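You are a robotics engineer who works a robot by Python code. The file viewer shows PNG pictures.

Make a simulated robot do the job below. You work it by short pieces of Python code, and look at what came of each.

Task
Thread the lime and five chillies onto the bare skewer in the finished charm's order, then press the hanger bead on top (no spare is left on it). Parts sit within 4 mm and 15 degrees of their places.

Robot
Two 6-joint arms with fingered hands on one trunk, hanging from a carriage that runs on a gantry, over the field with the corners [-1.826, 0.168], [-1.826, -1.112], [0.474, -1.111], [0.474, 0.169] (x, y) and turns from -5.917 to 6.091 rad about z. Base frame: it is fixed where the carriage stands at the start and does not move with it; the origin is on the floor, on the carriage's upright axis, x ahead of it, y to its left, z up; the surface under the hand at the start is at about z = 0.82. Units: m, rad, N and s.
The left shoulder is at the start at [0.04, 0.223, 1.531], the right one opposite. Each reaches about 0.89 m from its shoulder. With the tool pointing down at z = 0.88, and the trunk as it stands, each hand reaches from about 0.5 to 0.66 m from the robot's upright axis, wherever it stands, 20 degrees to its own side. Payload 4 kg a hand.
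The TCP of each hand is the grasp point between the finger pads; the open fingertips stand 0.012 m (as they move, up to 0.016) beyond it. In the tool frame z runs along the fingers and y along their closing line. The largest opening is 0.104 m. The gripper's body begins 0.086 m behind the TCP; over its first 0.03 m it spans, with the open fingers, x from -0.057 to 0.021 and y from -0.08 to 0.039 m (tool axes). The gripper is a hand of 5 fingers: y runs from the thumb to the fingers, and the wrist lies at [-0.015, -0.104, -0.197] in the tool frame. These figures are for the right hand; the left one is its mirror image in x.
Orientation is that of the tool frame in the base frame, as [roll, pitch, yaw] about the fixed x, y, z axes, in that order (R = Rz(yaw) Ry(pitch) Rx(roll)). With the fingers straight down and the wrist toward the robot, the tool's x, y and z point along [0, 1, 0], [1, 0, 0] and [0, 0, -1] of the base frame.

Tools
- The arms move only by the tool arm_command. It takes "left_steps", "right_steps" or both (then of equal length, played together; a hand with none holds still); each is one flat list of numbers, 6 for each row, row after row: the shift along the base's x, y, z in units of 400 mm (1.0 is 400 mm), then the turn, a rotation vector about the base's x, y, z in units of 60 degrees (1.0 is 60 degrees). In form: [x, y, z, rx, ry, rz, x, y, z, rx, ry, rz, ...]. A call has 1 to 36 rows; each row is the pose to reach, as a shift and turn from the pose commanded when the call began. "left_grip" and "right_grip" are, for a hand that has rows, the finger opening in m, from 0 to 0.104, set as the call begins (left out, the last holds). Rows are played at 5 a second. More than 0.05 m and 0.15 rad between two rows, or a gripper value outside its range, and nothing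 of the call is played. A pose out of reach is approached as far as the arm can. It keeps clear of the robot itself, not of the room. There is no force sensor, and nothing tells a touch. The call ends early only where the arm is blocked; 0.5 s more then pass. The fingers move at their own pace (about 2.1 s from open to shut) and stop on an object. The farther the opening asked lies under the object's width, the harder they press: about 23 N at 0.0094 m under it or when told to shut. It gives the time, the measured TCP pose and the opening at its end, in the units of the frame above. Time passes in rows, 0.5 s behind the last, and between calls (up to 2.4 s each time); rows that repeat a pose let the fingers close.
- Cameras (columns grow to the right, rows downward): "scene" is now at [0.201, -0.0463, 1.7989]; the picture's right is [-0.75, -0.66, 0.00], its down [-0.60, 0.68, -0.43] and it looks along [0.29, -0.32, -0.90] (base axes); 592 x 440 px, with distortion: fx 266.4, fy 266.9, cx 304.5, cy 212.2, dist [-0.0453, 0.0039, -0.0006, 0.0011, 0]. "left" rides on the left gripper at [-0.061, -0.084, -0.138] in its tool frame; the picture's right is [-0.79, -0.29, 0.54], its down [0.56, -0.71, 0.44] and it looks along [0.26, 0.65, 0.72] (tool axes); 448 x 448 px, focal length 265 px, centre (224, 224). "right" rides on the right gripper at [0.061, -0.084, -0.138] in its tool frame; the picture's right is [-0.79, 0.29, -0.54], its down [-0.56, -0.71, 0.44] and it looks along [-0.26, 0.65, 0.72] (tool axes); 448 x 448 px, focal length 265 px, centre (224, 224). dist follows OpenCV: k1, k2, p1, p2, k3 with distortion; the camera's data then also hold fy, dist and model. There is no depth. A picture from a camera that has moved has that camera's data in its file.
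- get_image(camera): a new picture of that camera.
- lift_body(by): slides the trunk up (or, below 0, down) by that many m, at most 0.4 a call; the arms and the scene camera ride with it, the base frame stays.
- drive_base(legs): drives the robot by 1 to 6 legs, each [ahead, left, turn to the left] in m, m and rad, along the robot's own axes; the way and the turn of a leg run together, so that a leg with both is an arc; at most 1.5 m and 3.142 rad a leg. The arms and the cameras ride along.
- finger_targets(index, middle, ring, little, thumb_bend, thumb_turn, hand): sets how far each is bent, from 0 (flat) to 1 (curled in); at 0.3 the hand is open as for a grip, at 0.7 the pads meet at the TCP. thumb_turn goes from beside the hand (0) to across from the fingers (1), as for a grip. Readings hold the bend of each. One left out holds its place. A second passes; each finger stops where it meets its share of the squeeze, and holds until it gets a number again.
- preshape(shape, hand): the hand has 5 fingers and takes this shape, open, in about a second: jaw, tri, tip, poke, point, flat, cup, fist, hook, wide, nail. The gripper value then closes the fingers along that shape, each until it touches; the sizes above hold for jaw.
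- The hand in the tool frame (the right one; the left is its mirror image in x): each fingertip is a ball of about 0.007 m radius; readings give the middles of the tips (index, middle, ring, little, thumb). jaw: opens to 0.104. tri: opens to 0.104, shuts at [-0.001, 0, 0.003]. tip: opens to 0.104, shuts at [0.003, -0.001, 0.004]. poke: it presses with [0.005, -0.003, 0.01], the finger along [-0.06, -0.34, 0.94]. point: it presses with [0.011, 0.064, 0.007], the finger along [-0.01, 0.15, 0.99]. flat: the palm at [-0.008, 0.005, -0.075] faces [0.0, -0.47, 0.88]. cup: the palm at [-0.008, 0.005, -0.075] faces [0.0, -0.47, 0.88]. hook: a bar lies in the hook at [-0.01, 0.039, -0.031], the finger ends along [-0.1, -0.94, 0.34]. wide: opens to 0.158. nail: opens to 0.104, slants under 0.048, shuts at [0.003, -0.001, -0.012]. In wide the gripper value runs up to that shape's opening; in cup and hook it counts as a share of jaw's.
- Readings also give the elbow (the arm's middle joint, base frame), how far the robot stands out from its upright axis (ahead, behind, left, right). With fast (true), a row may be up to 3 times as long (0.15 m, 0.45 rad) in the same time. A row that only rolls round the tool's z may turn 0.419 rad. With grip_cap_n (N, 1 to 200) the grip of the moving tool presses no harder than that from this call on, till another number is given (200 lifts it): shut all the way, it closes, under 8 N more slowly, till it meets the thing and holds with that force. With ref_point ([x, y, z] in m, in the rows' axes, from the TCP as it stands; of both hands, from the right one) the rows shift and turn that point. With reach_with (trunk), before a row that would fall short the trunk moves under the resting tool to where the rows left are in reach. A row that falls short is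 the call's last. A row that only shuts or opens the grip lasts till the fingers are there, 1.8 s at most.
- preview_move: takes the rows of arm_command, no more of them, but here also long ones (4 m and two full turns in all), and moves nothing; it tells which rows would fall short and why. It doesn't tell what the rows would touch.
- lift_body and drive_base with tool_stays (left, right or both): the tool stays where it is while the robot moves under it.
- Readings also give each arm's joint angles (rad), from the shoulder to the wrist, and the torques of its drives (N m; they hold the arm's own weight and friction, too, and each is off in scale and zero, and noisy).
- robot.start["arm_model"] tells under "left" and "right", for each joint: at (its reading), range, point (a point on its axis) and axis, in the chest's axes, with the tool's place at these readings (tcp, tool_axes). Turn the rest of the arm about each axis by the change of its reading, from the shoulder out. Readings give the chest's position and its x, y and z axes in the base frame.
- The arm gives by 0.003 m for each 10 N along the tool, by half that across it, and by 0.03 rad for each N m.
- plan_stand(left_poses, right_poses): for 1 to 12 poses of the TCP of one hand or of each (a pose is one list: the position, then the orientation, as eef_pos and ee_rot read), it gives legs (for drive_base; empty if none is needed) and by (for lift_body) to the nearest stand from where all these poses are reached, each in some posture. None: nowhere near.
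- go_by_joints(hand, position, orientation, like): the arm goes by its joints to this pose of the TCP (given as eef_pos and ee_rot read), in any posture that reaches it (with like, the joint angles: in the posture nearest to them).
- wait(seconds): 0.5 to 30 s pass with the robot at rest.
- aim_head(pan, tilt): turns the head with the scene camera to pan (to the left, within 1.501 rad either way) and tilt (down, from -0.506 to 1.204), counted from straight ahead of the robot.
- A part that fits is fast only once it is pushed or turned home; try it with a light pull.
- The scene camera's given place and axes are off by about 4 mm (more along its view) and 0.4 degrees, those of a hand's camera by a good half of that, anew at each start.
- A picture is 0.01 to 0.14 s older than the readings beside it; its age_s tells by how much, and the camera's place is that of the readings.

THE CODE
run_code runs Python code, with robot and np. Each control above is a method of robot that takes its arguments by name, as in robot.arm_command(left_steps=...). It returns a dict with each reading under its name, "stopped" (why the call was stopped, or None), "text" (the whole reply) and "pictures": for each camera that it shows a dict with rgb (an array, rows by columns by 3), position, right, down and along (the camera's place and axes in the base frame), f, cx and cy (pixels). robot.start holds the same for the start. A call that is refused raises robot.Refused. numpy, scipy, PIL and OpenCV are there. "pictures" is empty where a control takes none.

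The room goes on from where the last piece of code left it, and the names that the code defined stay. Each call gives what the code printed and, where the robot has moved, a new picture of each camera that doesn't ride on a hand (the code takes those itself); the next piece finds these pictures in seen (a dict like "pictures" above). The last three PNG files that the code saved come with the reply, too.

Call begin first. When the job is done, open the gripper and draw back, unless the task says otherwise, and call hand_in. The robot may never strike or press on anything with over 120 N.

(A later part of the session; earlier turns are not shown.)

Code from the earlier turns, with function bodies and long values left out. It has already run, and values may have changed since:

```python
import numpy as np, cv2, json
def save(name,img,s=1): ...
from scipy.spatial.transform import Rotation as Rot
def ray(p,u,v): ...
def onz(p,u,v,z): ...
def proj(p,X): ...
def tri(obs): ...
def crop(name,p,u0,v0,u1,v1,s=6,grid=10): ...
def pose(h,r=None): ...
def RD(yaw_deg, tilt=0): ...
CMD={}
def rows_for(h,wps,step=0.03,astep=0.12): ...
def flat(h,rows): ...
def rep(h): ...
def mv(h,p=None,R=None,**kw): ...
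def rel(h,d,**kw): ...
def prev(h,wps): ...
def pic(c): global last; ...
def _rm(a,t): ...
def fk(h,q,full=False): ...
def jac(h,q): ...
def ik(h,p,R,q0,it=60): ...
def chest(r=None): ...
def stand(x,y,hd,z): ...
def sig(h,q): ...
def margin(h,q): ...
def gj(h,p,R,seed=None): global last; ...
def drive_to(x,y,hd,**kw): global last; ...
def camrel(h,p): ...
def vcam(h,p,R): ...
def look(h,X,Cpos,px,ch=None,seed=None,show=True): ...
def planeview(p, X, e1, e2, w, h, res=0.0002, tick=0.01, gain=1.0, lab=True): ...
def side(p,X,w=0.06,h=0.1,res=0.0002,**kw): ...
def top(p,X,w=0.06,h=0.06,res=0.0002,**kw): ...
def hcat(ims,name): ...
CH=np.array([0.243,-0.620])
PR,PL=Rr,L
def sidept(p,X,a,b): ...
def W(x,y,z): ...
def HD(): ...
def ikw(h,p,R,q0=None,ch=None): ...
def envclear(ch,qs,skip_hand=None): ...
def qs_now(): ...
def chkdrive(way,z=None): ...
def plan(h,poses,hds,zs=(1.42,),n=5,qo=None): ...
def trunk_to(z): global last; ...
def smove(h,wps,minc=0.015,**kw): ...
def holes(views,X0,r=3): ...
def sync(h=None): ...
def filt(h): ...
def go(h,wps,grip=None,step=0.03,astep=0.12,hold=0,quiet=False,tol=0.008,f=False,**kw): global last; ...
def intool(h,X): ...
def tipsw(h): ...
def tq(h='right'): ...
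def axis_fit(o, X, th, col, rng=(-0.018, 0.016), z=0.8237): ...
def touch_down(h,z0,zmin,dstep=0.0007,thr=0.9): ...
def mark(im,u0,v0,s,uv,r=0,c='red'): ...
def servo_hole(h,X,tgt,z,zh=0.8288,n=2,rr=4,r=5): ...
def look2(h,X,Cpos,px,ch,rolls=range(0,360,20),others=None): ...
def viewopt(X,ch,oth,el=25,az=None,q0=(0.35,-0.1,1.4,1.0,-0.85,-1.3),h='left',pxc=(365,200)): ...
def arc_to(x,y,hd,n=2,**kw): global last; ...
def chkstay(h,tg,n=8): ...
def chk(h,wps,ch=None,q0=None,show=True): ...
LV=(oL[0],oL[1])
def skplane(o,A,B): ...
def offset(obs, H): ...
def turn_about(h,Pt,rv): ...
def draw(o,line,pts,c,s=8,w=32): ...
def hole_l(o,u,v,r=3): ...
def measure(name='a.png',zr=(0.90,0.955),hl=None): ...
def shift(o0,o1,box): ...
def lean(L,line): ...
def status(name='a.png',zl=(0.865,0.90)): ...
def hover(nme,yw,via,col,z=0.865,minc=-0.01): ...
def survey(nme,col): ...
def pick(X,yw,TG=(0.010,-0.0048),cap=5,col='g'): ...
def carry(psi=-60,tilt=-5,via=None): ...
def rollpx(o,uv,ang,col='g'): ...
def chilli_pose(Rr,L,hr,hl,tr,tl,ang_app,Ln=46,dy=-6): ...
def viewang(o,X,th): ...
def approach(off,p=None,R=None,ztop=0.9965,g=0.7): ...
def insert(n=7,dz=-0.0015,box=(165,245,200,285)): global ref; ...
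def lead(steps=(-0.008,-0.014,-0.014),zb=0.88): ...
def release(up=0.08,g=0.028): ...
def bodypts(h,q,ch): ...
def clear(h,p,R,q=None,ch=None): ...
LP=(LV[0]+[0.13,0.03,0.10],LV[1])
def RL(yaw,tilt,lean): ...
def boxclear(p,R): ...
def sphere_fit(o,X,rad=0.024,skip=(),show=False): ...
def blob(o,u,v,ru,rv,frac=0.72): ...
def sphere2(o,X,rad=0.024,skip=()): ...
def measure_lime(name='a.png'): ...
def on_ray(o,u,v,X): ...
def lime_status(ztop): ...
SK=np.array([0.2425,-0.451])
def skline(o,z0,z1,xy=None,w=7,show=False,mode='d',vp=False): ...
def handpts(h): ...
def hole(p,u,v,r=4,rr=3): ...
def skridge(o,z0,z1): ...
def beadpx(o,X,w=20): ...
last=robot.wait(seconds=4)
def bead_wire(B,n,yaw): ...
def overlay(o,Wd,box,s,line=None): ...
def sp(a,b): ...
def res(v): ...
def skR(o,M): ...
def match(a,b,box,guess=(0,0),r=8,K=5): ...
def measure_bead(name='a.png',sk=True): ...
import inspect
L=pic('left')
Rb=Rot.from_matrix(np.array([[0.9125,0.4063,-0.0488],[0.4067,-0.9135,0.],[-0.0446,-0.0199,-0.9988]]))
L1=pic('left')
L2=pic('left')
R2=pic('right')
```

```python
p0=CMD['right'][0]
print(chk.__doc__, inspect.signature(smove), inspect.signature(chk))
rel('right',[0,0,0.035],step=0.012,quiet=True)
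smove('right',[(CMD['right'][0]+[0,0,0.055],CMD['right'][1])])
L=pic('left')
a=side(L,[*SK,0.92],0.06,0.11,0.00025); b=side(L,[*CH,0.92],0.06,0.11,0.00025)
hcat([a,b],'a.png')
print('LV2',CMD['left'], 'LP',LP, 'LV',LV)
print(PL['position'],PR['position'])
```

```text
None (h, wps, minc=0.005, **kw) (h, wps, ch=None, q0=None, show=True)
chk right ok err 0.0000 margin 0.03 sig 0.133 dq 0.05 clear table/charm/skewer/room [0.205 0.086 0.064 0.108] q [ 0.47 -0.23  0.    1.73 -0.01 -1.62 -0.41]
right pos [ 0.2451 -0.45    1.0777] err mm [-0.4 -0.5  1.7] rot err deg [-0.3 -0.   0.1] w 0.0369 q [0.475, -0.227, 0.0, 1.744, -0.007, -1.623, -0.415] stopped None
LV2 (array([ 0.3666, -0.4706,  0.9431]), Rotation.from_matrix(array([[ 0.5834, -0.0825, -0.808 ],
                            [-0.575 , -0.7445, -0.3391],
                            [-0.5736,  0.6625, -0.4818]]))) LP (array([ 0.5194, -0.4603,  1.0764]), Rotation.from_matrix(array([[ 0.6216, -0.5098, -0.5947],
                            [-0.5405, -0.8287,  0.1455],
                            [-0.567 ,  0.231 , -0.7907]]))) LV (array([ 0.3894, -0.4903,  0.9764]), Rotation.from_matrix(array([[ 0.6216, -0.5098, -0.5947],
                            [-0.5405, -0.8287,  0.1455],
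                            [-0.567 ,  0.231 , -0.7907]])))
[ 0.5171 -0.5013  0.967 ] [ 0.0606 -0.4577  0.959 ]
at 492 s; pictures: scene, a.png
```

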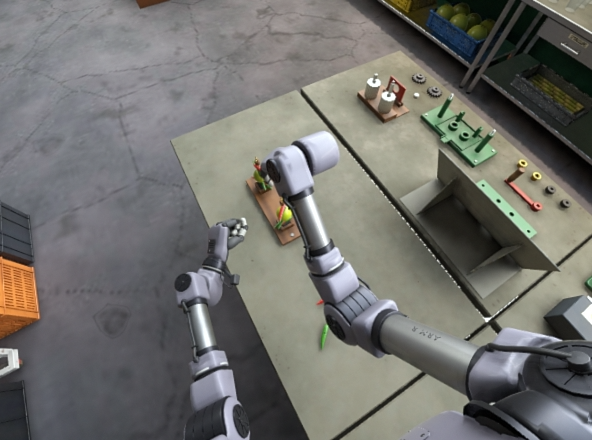

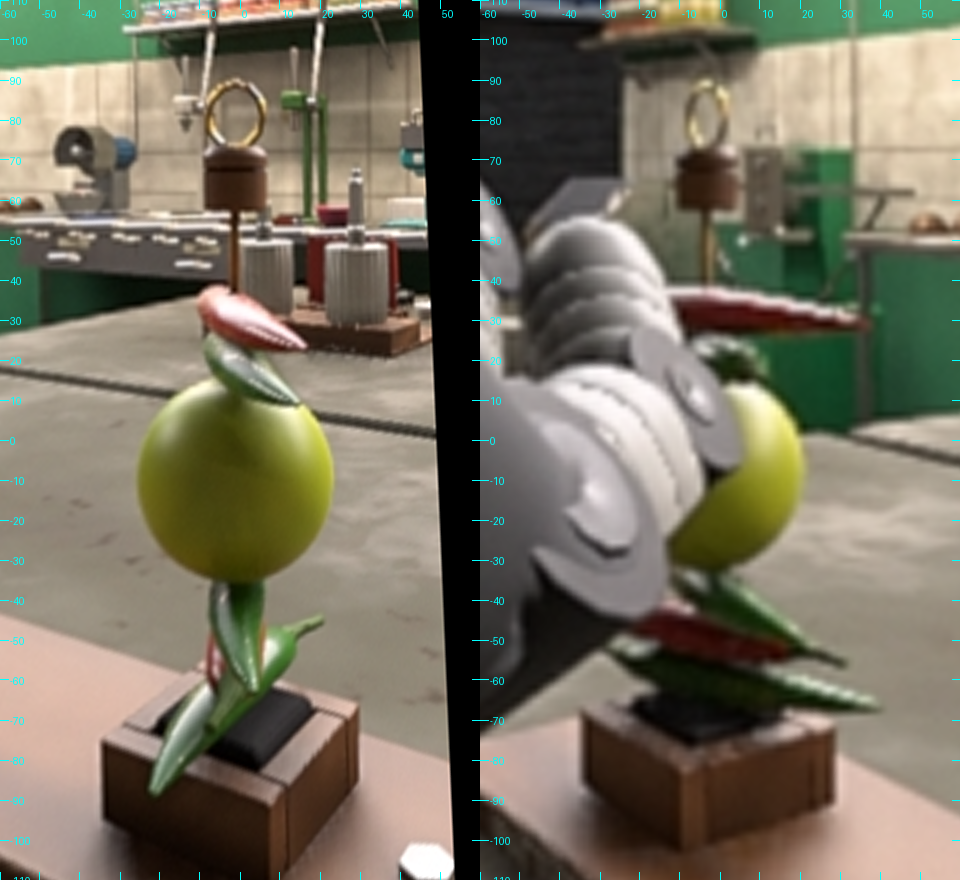

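```python
def camM(o): return np.array([o['right'],o['down'],o['along']]).T
pl,Rl=pose('left')
dcam=Rl.inv().apply(L['position']-pl)
Rt=Rot.from_matrix(camM(PL)@camM(L).T)*Rl
pt=PL['position']-Rt.apply(dcam)
print(pt,Rt.as_euler('xyz'),PL['along'],PL['down'])
chk('left',[(CMD['left'][0]+[0.04,0,0.02],CMD['left'][1]),(pt,Rt)])
hcat([crop(None,PL,0,0,448,448,2)],'a.png')
```

```text
[ 0.4525 -0.66    0.9389] [ 2.4192 -0.2946 -0.8157] [-0.5084 -0.8606 -0.0319] [ 0.6994 -0.391  -0.5984]
chk left BAD err 0.0625 margin 0.09 sig 0.002 dq 0.21 clear table/charm/skewer/room [0.07  0.1   0.083 0.108] q [ 0.91 -0.04  0.    0.36  1.65 -0.58 -2.12]
at 492 s; pictures: a.png
```

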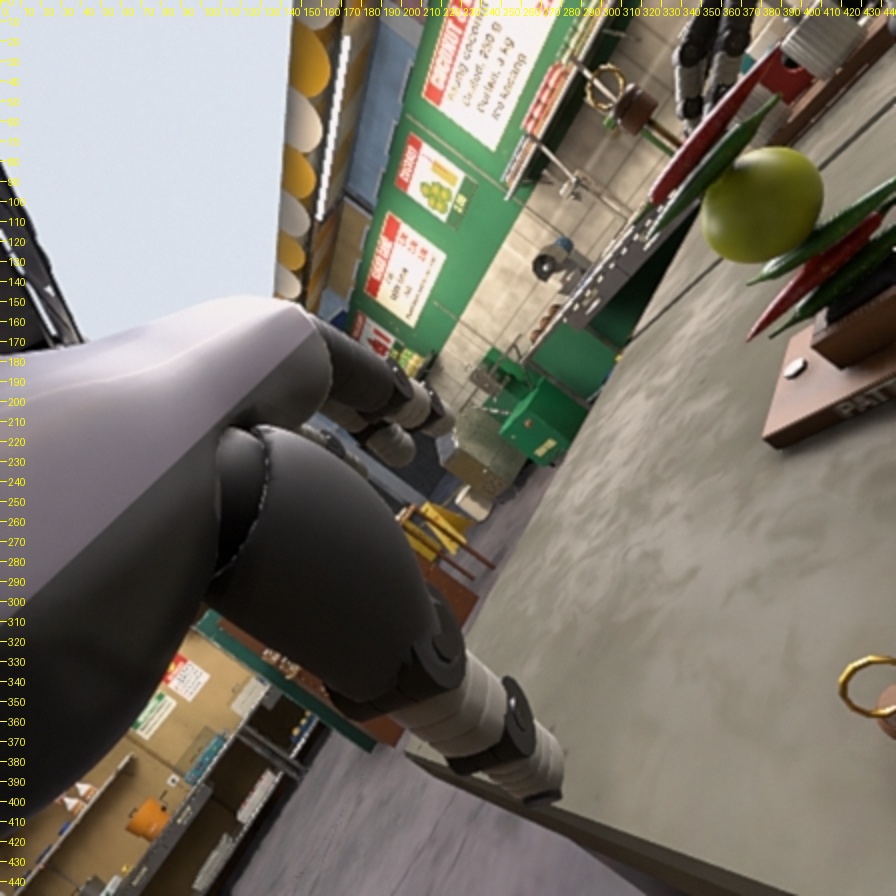

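```python
L=pic('left')
a=side(L,[0.2435,-0.4512,0.98],0.016,0.034,0.00007); b=side(L,[0.2455,-0.6215,0.98],0.016,0.034,0.00007)
hcat([a,b],'a.png')
def vprof(o,X,lat,zs):
    X=np.array(X,float); d=X-o['position']; d[2]=0; d/=np.linalg.norm(d); r=np.cross(d,[0,0,1.])
    out=[]
    for l in lat:
        P_=np.array([[X[0]+r[0]*l,X[1]+r[1]*l,z] for z in zs]); uv=proj(o,P_).astype(np.float32)
        out.append(cv2.remap(o['rgb'].astype(np.float32),uv[None,:,0],uv[None,:,1],cv2.INTER_CUBIC)[0])
    return np.mean(out,0)
zs=np.arange(0.970,1.0141,0.0005)
A=vprof(L,[0.2435,-0.4512,0],[-0.005,-0.004,0.004,0.005],zs); B=vprof(L,[0.2455,-0.6215,0],[-0.005,-0.004,0.004,0.005],zs)
A0=vprof(L,[0.2435,-0.4512,0],[-0.001,0,0.001],zs); B0=vprof(L,[0.2455,-0.6215,0],[-0.001,0,0.001],zs)
for z,x,y,x0,y0 in zip(zs,A,B,A0,B0): print('%.4f'%z,x.round().astype(int),y.round().astype(int),'|',x0.round().astype(int),y0.round().astype(int))
```

```text
0.9700 [143 136 130] [74 92 69] | [132 110  90] [110  97  68]
0.9705 [110 103  98] [75 93 70] | [108  87  66] [108  96  67]
0.9710 [85 77 73] [76 94 71] | [90 68 49] [105  93  65]
0.9715 [87 79 74] [76 95 71] | [85 64 46] [100  90  63]
0.9720 [111 103  97] [77 95 71] | [92 73 56] [96 87 60]
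0.9725 [163 155 147] [80 97 73] | [118 101  86] [90 82 57]
0.9730 [210 201 193] [83 98 75] | [134 118 104] [84 77 53]
0.9735 [215 205 196] [ 88 101  78] | [115  99  86] [80 73 50]
0.9740 [175 164 153] [100 109  87] | [88 71 58] [78 72 50]
0.9745 [126 114 103] [112 119  98] | [76 58 44] [80 73 53]
0.9750 [117 105  93] [123 126 106] | [75 57 42] [82 75 55]
0.9755 [153 141 128] [130 130 111] | [86 68 51] [83 75 57]
0.9760 [198 185 172] [132 129 111] | [100  81  64] [85 76 59]
0.9765 [186 171 158] [123 116 100] | [96 76 59] [80 70 54]
0.9770 [133 116 102] [107  97  82] | [77 55 38] [71 59 44]
0.9775 [88 68 54] [87 75 60] | [63 39 23] [60 46 32]
0.9780 [61 39 23] [69 54 39] | [55 29 14] [52 35 21]
0.9785 [63 39 23] [63 45 31] | [54 30 15] [50 32 18]
0.9790 [66 41 25] [63 43 29] | [53 30 15] [51 32 18]
0.9795 [68 43 27] [63 40 27] | [53 30 16] [52 32 18]
0.9800 [68 42 27] [66 42 29] | [53 31 16] [54 33 19]
0.9805 [67 42 27] [69 45 31] | [53 31 16] [55 34 20]
0.9810 [67 42 27] [69 45 31] | [52 31 16] [55 34 19]
0.9815 [66 42 27] [69 45 31] | [51 31 16] [54 33 18]
0.9820 [66 42 27] [68 45 31] | [51 30 15] [53 32 18]
0.9825 [65 42 27] [68 45 31] | [50 30 15] [53 32 17]
0.9830 [66 42 27] [69 45 31] | [50 30 15] [53 32 17]
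0.9835 [66 42 28] [68 45 31] | [51 30 15] [53 32 18]
0.9840 [65 41 27] [68 45 31] | [51 30 15] [53 33 19]
0.9845 [65 41 27] [68 45 32] | [51 30 16] [53 34 20]
0.9850 [66 42 28] [67 46 33] | [51 30 16] [53 34 20]
0.9855 [66 43 29] [67 47 34] | [52 31 17] [53 34 20]
0.9860 [64 43 30] [67 48 35] | [50 31 17] [51 33 19]
0.9865 [61 41 29] [68 49 38] | [48 29 17] [47 28 15]
0.9870 [52 33 22] [69 51 39] | [36 19  8] [43 24 11]
0.9875 [45 26 16] [67 48 38] | [27 10  0] [40 22 10]
0.9880 [49 30 19] [62 43 33] | [32 14  3] [41 23 10]
0.9885 [58 38 26] [57 39 29] | [43 24 12] [43 25 13]
0.9890 [65 43 31] [58 39 29] | [51 32 19] [46 28 16]
0.9895 [65 42 30] [60 41 32] | [52 33 20] [48 29 17]
0.9900 [65 42 30] [70 52 43] | [51 31 18] [51 33 20]
0.9905 [68 45 34] [87 69 60] | [50 31 18] [55 37 24]
0.9910 [85 63 54] [104  88  78] | [55 35 24] [59 41 28]
0.9915 [111  91  83] [126 110 100] | [64 44 32] [68 50 37]
0.9920 [137 117 110] [143 128 117] | [71 50 36] [76 59 44]
0.9925 [157 139 132] [153 139 126] | [98 75 56] [87 70 55]
0.9930 [159 141 132] [161 147 133] | [133 109  84] [107  91  74]
0.9935 [137 120 109] [161 147 131] | [179 153 124] [125 109  91]
0.9940 [120 104  89] [157 144 126] | [197 173 141] [142 127 108]
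0.9945 [132 117  99] [155 141 121] | [176 154 123] [157 143 123]
0.9950 [153 138 115] [152 138 117] | [157 139 110] [164 150 130]
0.9955 [173 156 129] [150 136 113] | [148 132 108] [168 155 135]
0.9960 [186 168 137] [150 137 112] | [147 132 110] [170 158 137]
0.9965 [188 169 135] [152 139 112] | [146 132 112] [168 156 135]
0.9970 [180 160 125] [154 141 113] | [145 132 110] [166 155 134]
0.9975 [165 144 109] [156 143 114] | [144 130 109] [166 155 134]
0.9980 [154 134 101] [156 143 113] | [142 128 107] [165 154 134]
0.9985 [148 127  97] [154 140 111] | [141 127 106] [165 154 133]
0.9990 [145 125  97] [151 137 108] | [139 124 104] [164 153 133]
0.9995 [143 124  99] [147 133 104] | [137 123 102] [163 152 132]
1.0000 [141 123  99] [145 129 101] | [138 124 103] [161 150 130]
1.0005 [143 125 102] [143 126  99] | [143 128 109] [160 148 128]
1.0010 [145 128 105] [142 125  97] | [150 134 115] [159 147 128]
1.0015 [147 130 109] [142 124  96] | [155 140 121] [161 149 129]
1.0020 [149 132 111] [142 124  97] | [158 143 124] [164 152 132]
1.0025 [147 130 109] [143 125  97] | [156 141 123] [165 153 132]
1.0030 [142 125 104] [144 126  98] | [150 135 116] [165 153 132]
1.0035 [135 118  96] [145 128  99] | [140 124 106] [164 152 131]
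1.0040 [128 112  90] [147 130 101] | [130 115  97] [163 152 130]
1.0045 [119 103  80] [149 132 102] | [124 108  91] [163 151 129]
1.0050 [105  89  67] [153 138 107] | [123 108  91] [160 148 125]
1.0055 [98 82 59] [162 148 116] | [123 108  92] [155 143 118]
1.0060 [111  95  71] [170 156 125] | [123 108  92] [150 137 112]
1.0065 [135 118  93] [172 159 129] | [122 106  90] [142 130 102]
1.0070 [159 141 113] [169 156 127] | [117 100  84] [131 119  89]
1.0075 [174 154 126] [161 149 121] | [107  88  70] [128 117  85]
1.0080 [179 159 131] [150 138 113] | [90 70 49] [145 134 101]
1.0085 [167 147 122] [140 129 105] | [111  89  65] [175 164 131]
1.0090 [137 118  95] [127 116  95] | [148 126 102] [190 179 148]
1.0095 [117 100  80] [115 105  86] | [173 152 128] [177 166 137]
1.0100 [110  94  77] [108  98  81] | [164 145 123] [149 139 112]
1.0105 [109  94  79] [98 89 74] | [126 110  90] [118 109  85]
1.0110 [108  94  80] [92 83 70] | [105  91  74] [100  91  71]
1.0115 [106  92  78] [89 80 67] | [97 84 69] [88 80 62]
1.0120 [102  89  75] [84 75 63] | [97 85 71] [79 70 56]
1.0125 [98 86 71] [81 73 62] | [95 84 70] [78 70 57]
1.0130 [94 82 68] [78 71 60] | [92 81 68] [80 72 60]
1.0135 [90 78 65] [76 69 58] | [89 78 65] [80 72 61]
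1.0140 [87 75 63] [75 68 58] | [85 75 62] [80 73 62]
at 492 s; pictures: a.png
```

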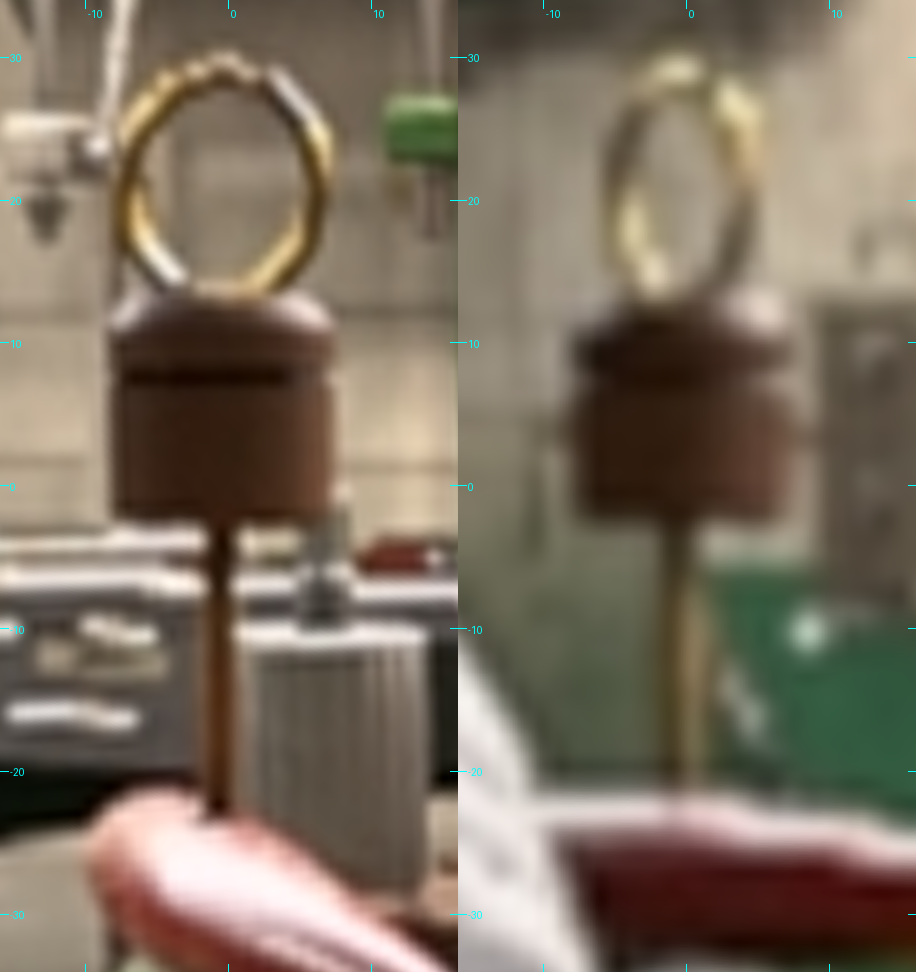

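```python
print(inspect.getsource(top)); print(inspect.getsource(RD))
Rr=pic('right'); print(Rr['position'])
hcat([crop(None,Rr,0,0,448,448,2)],'a.png')
a=side(PL,[*CH,0.92],0.07,0.11,0.00025); b=side(PR,[*CH,0.92],0.07,0.11,0.00025)
hcat([a,b],'b.png')
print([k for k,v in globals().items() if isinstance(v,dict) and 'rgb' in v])
```

```text
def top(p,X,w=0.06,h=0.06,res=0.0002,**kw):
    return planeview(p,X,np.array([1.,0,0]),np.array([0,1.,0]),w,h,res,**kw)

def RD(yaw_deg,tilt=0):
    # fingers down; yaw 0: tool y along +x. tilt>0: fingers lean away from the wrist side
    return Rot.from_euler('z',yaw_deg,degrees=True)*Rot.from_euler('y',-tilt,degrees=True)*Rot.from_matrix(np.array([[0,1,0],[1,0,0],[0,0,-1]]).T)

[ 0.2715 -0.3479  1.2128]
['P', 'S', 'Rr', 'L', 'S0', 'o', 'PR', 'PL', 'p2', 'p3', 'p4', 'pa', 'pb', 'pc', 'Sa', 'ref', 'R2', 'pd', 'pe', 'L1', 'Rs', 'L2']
at 492 s; pictures: a.png, b.png
```

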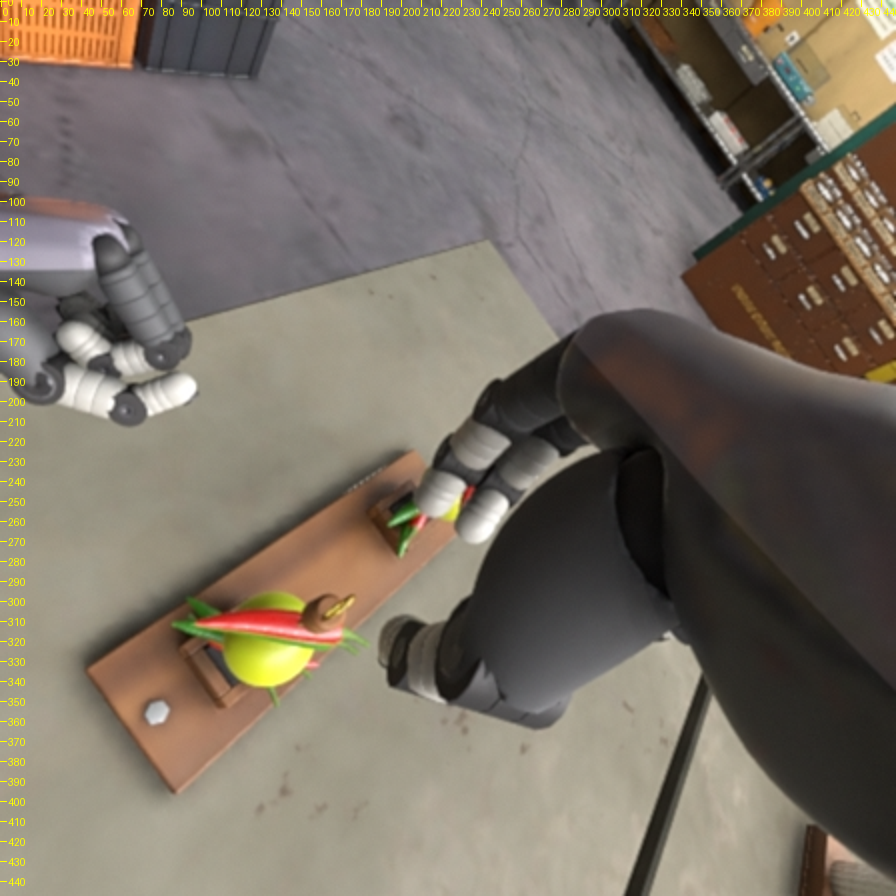

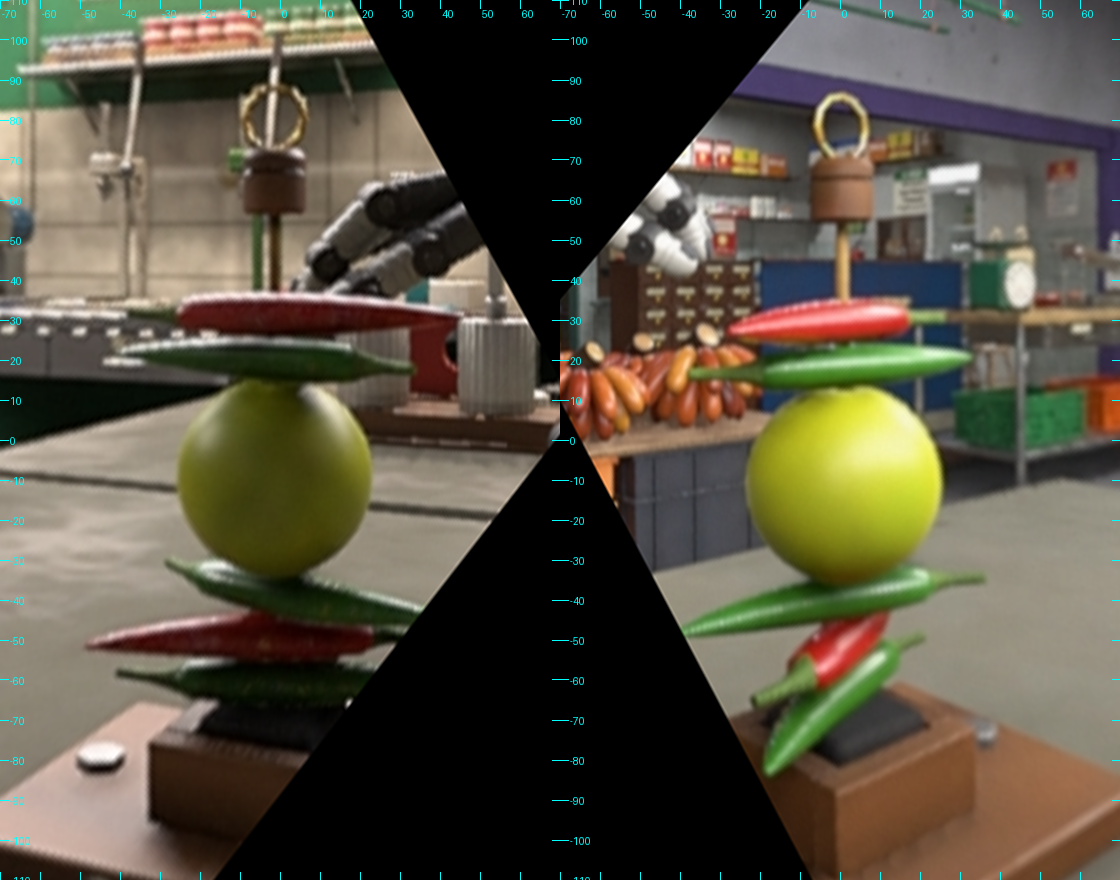

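```python
print(smove('left',[(CMD['left'][0]+[0.05,0.02,0.03],CMD['left'][1]),LP]))
for cand in [((0.17,-0.37,1.11),RD(-50)),((0.16,-0.33,1.10),RD(-50)),((0.17,-0.39,1.09),RD(-50))]:
    chk('right',[(np.array(cand[0]),cand[1])])
```

```text
chk left ok err 0.0000 margin 0.08 sig 0.056 dq 0.19 clear table/charm/skewer/room [0.08  0.111 0.081 0.108] q [ 0.47  0.08  0.    1.59  0.97 -1.45 -0.2 ]
left pos [ 0.5194 -0.4607  1.0748] err mm [-0.  -0.4 -1.6] rot err deg [-0.  -0.  -0.1] w 0.0 q [0.476, 0.075, 0.0, 1.59, 0.969, -1.454, -0.201] stopped None
True
chk right ok err 0.0000 margin 0.08 sig 0.089 dq 0.13 clear table/charm/skewer/room [0.217 0.118 0.088 0.108] q [ 0.36  0.18  0.    2.08  0.61 -1.85 -0.38]
chk right ok err 0.0000 margin 0.06 sig 0.075 dq 0.12 clear table/charm/skewer/room [0.205 0.118 0.083 0.108] q [ 0.22  0.29  0.    2.22  0.7  -1.8  -0.31]
chk right ok err 0.0000 margin 0.09 sig 0.102 dq 0.13 clear table/charm/skewer/room [0.218 0.115 0.083 0.108] q [ 0.37  0.16  0.    1.98  0.58 -1.78 -0.44]
at 494 s; pictures: scene
```

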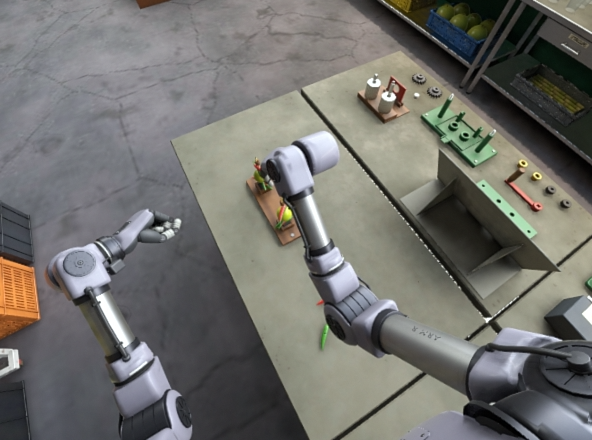

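```python
print(smove('right',[(np.array((0.17,-0.37,1.11)),RD(-50))]))
Rr=pic('right')
last=robot.lift_body(by=0.08); print(last['stopped'])
last=robot.preshape(shape='jaw',hand='left'); last=robot.preshape(shape='jaw',hand='right')
print(last['text'])
L=pic('left'); R2=pic('right'); S=pic('scene')
hcat([side(Rr,[*SK,0.92],0.07,0.11,0.00025),side(Rr,[*CH,0.92],0.07,0.11,0.00025),side(L,[*SK,0.92],0.07,0.11,0.00025)],'a.png')
hcat([crop(None,L,0,0,448,448,2),crop(None,R2,0,0,448,448,2)],'b.png')
```

```text
chk right ok err 0.0000 margin 0.08 sig 0.089 dq 0.13 clear table/charm/skewer/room [0.217 0.118 0.088 0.108] q [ 0.36  0.18  0.    2.08  0.61 -1.85 -0.38]
right pos [ 0.1703 -0.3701  1.1133] err mm [ 0.3 -0.1  3.3] rot err deg [-0.   0.1  0. ] w 0.0369 q [0.361, 0.19, 0.0, 2.084, 0.623, -1.854, -0.377] stopped None
True
None
t: 498.8
left_eef_pos: [0.5189, -0.46, 1.1556]
left_ee_rot: [2.854, 0.601, -0.719]
left_width: 0.0971
left_shape: jaw
left_bend: [0.33, 0.3, 0.3, 0.3, 0.34, 0.98]
left_fingertips: [[-0.0096, 0.054, 0.0047], [0.0102, 0.0594, 0.0051], [0.0311, 0.059, 0.0011], [0.0551, 0.0546, -0.0179], [0.0001, -0.06, 0.0015]]
left_joint angles: [0.478, 0.073, 0.0, 1.593, 0.967, -1.457, -0.197]
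left_joint torques: [22.33, 2.06, 0.63, 8.31, 0.33, 0.41, -0.02]
left_elbow: [0.6633, -0.101, 1.199]
right_eef_pos: [0.1692, -0.3722, 1.1927]
right_ee_rot: [-3.141, -0.003, 0.701]
right_width: 0.0983
right_shape: jaw
right_bend: [0.32, 0.31, 0.34, 0.41, 0.33, 0.98]
right_fingertips: [[0.0114, 0.0546, 0.0039], [-0.0104, 0.0582, 0.0041], [-0.0312, 0.054, 0.0012], [-0.0524, 0.0452, -0.0133], [-0.0002, -0.0598, 0.0024]]
right_joint angles: [0.368, 0.194, 0.0, 2.084, 0.63, -1.859, -0.37]
right_joint torques: [13.2, 2.97, 0.2, 5.94, -0.3, 0.89, 0.16]
right_elbow: [0.1264, -0.0588, 1.1847]
trunk travel left (down, up): [-0.663, 0.137]
robot x, y, heading: [0.4202, 0.1253, -1.587]
stands out: [0.674, 0.094, 0.34, 0.373]
chest position: [0.4197, 0.1277, 1.4898]
chest axes: [[-0.0182, -0.9998, 0.0], [0.9998, -0.0182, 0.0], [0.0, 0.0, 1.0]]
head pan, tilt: [-0.501, 1.1]
at 500 s; pictures: scene, a.png, b.png
```

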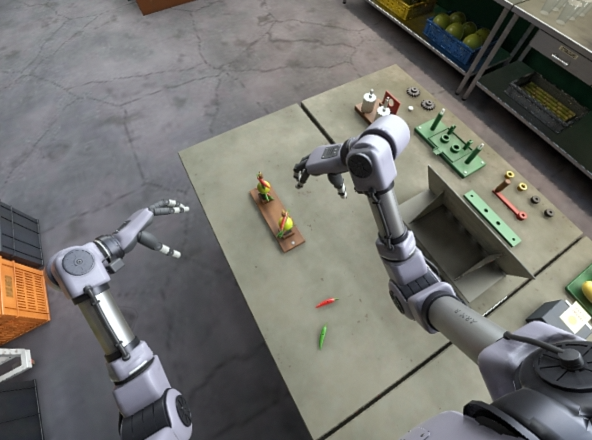

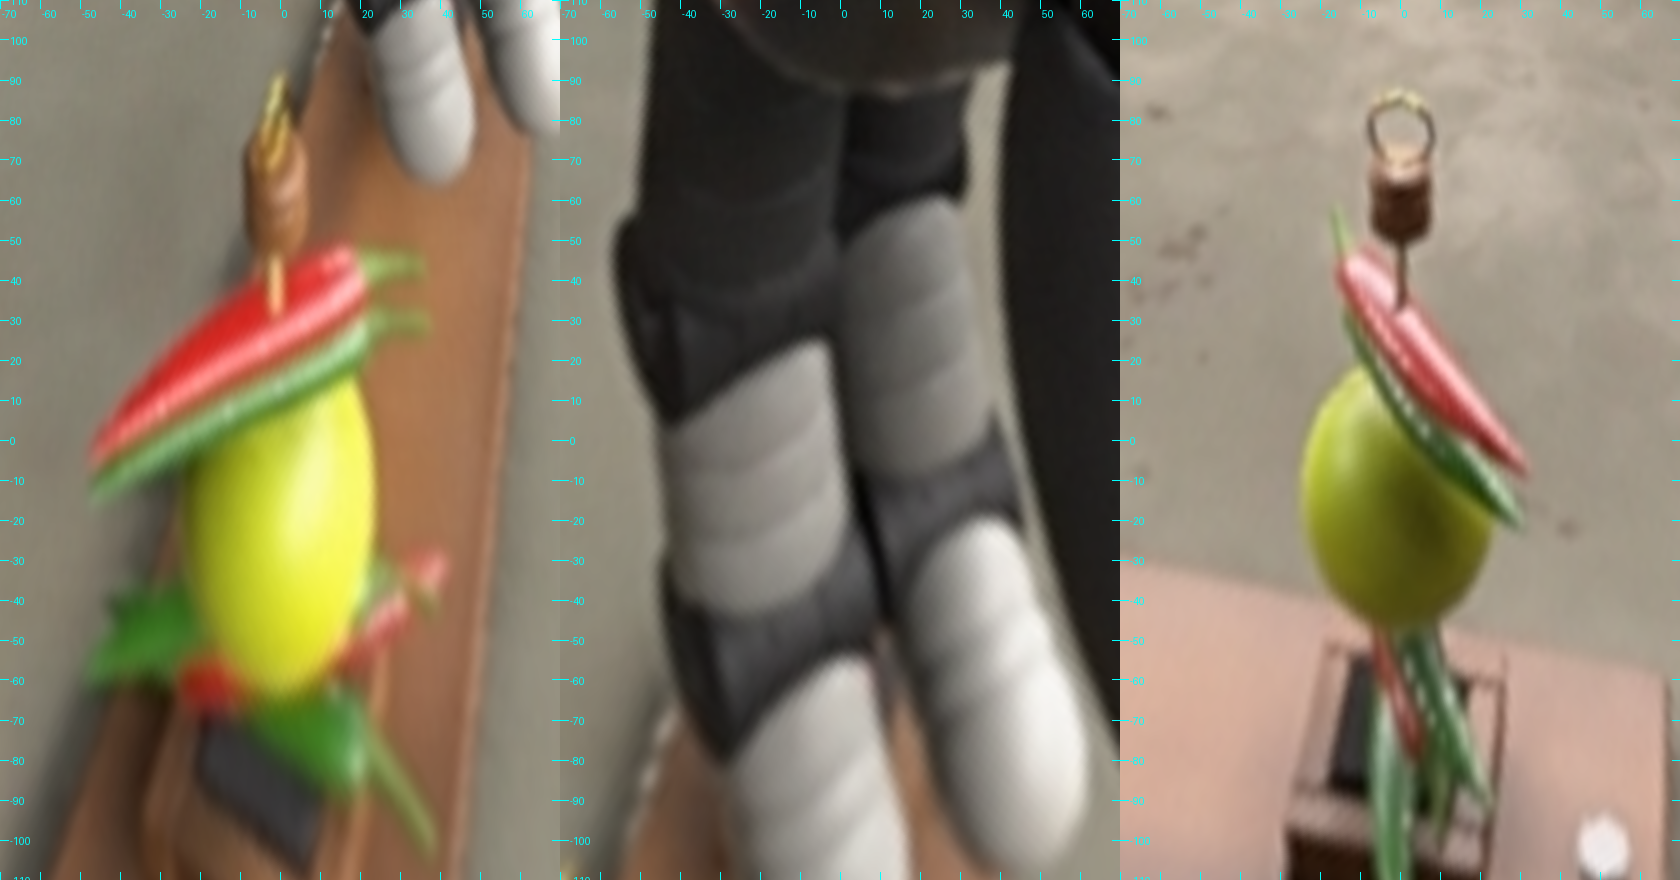

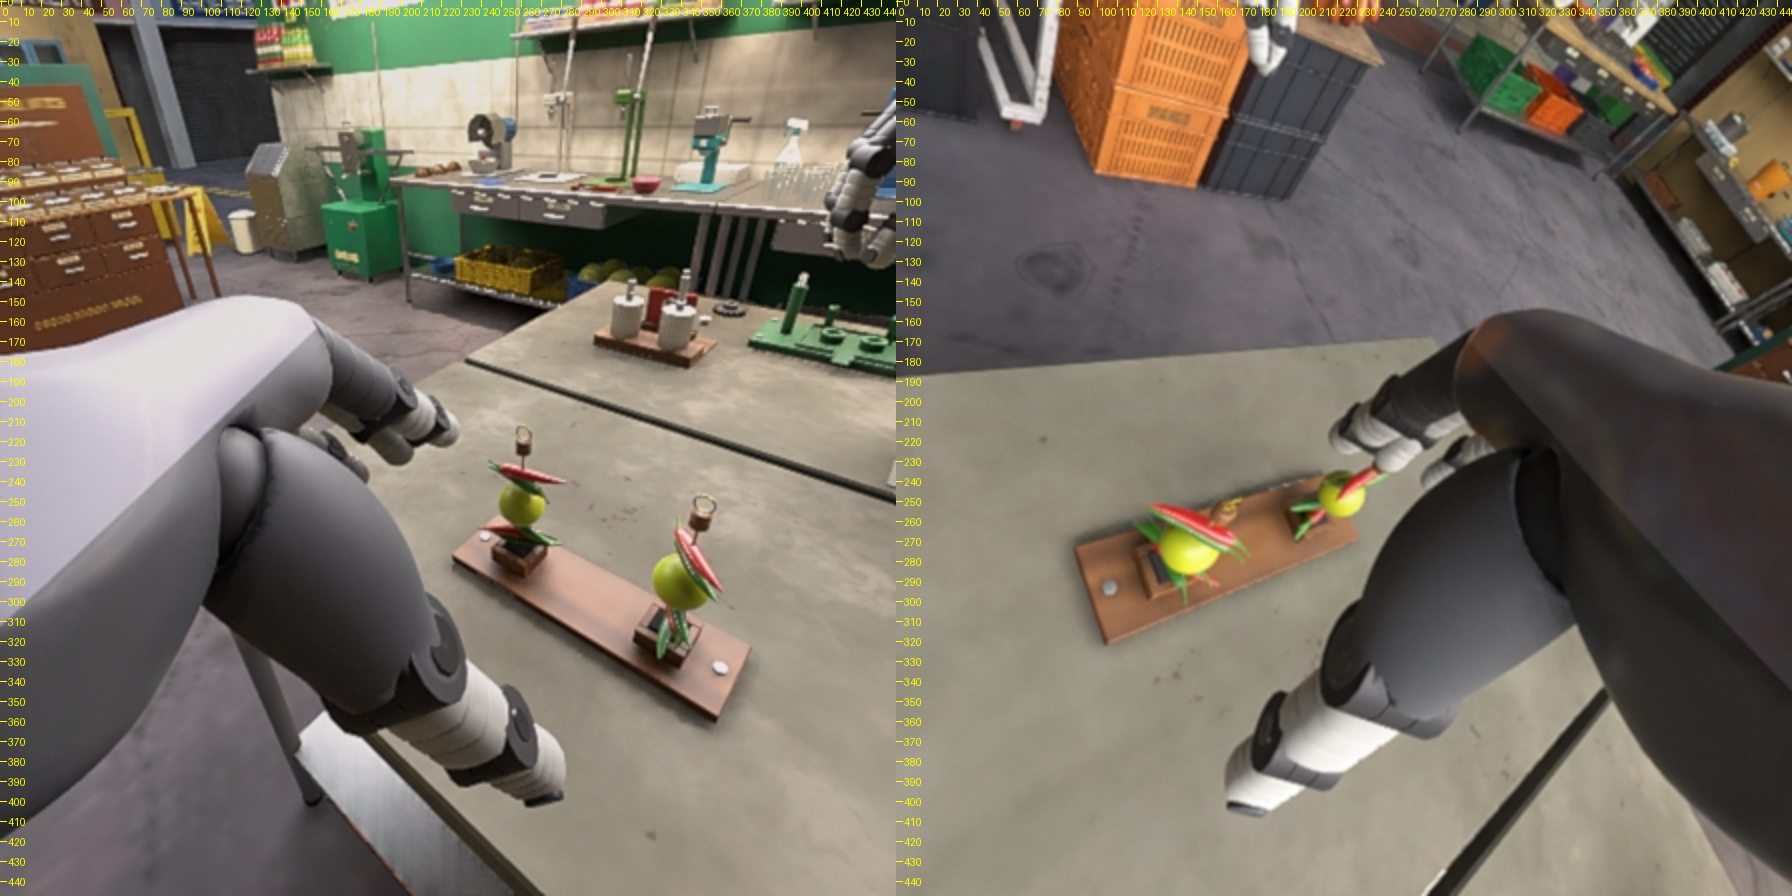

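```python
last=robot.wait(seconds=3)
L3=pic('left'); print(match(L,L3,(315,245,365,335),r=4))
S=pic('scene'); print(list(robot.start['pictures']))
Sx=robot.start['pictures']['scene']
hcat([top(Sx,[0.15,-0.33,0.825],0.35,0.42,0.001),top(S,[0.15,-0.33,0.825],0.35,0.42,0.001)],'a.png')
```

```text
(array([0., 0.]), 1.0)
['scene', 'right', 'left']
at 506 s; pictures: scene, a.png
```

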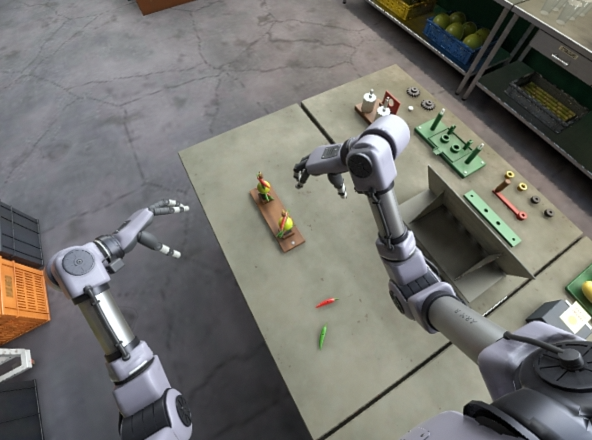

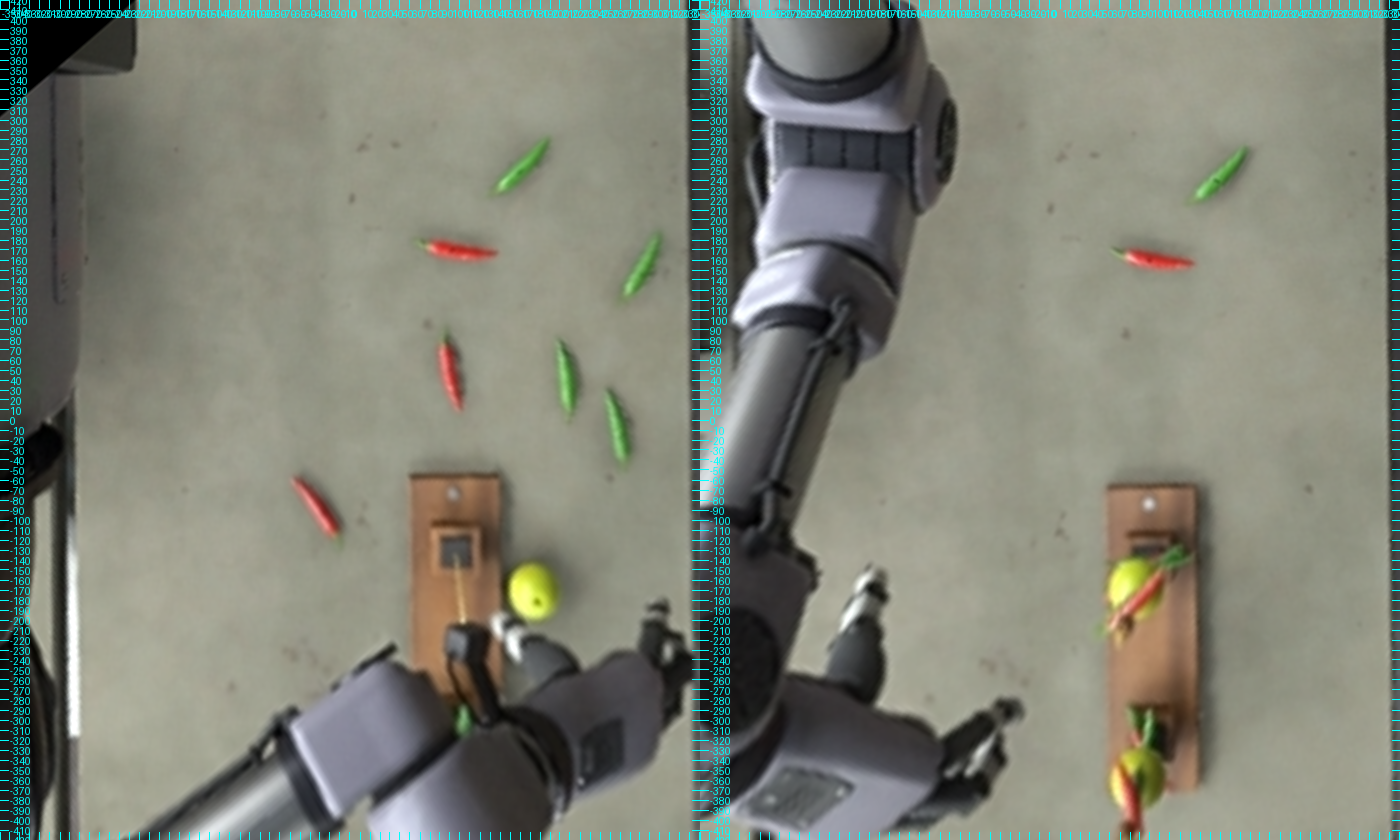

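Request:
hand_in()

```text
Handed in.
```

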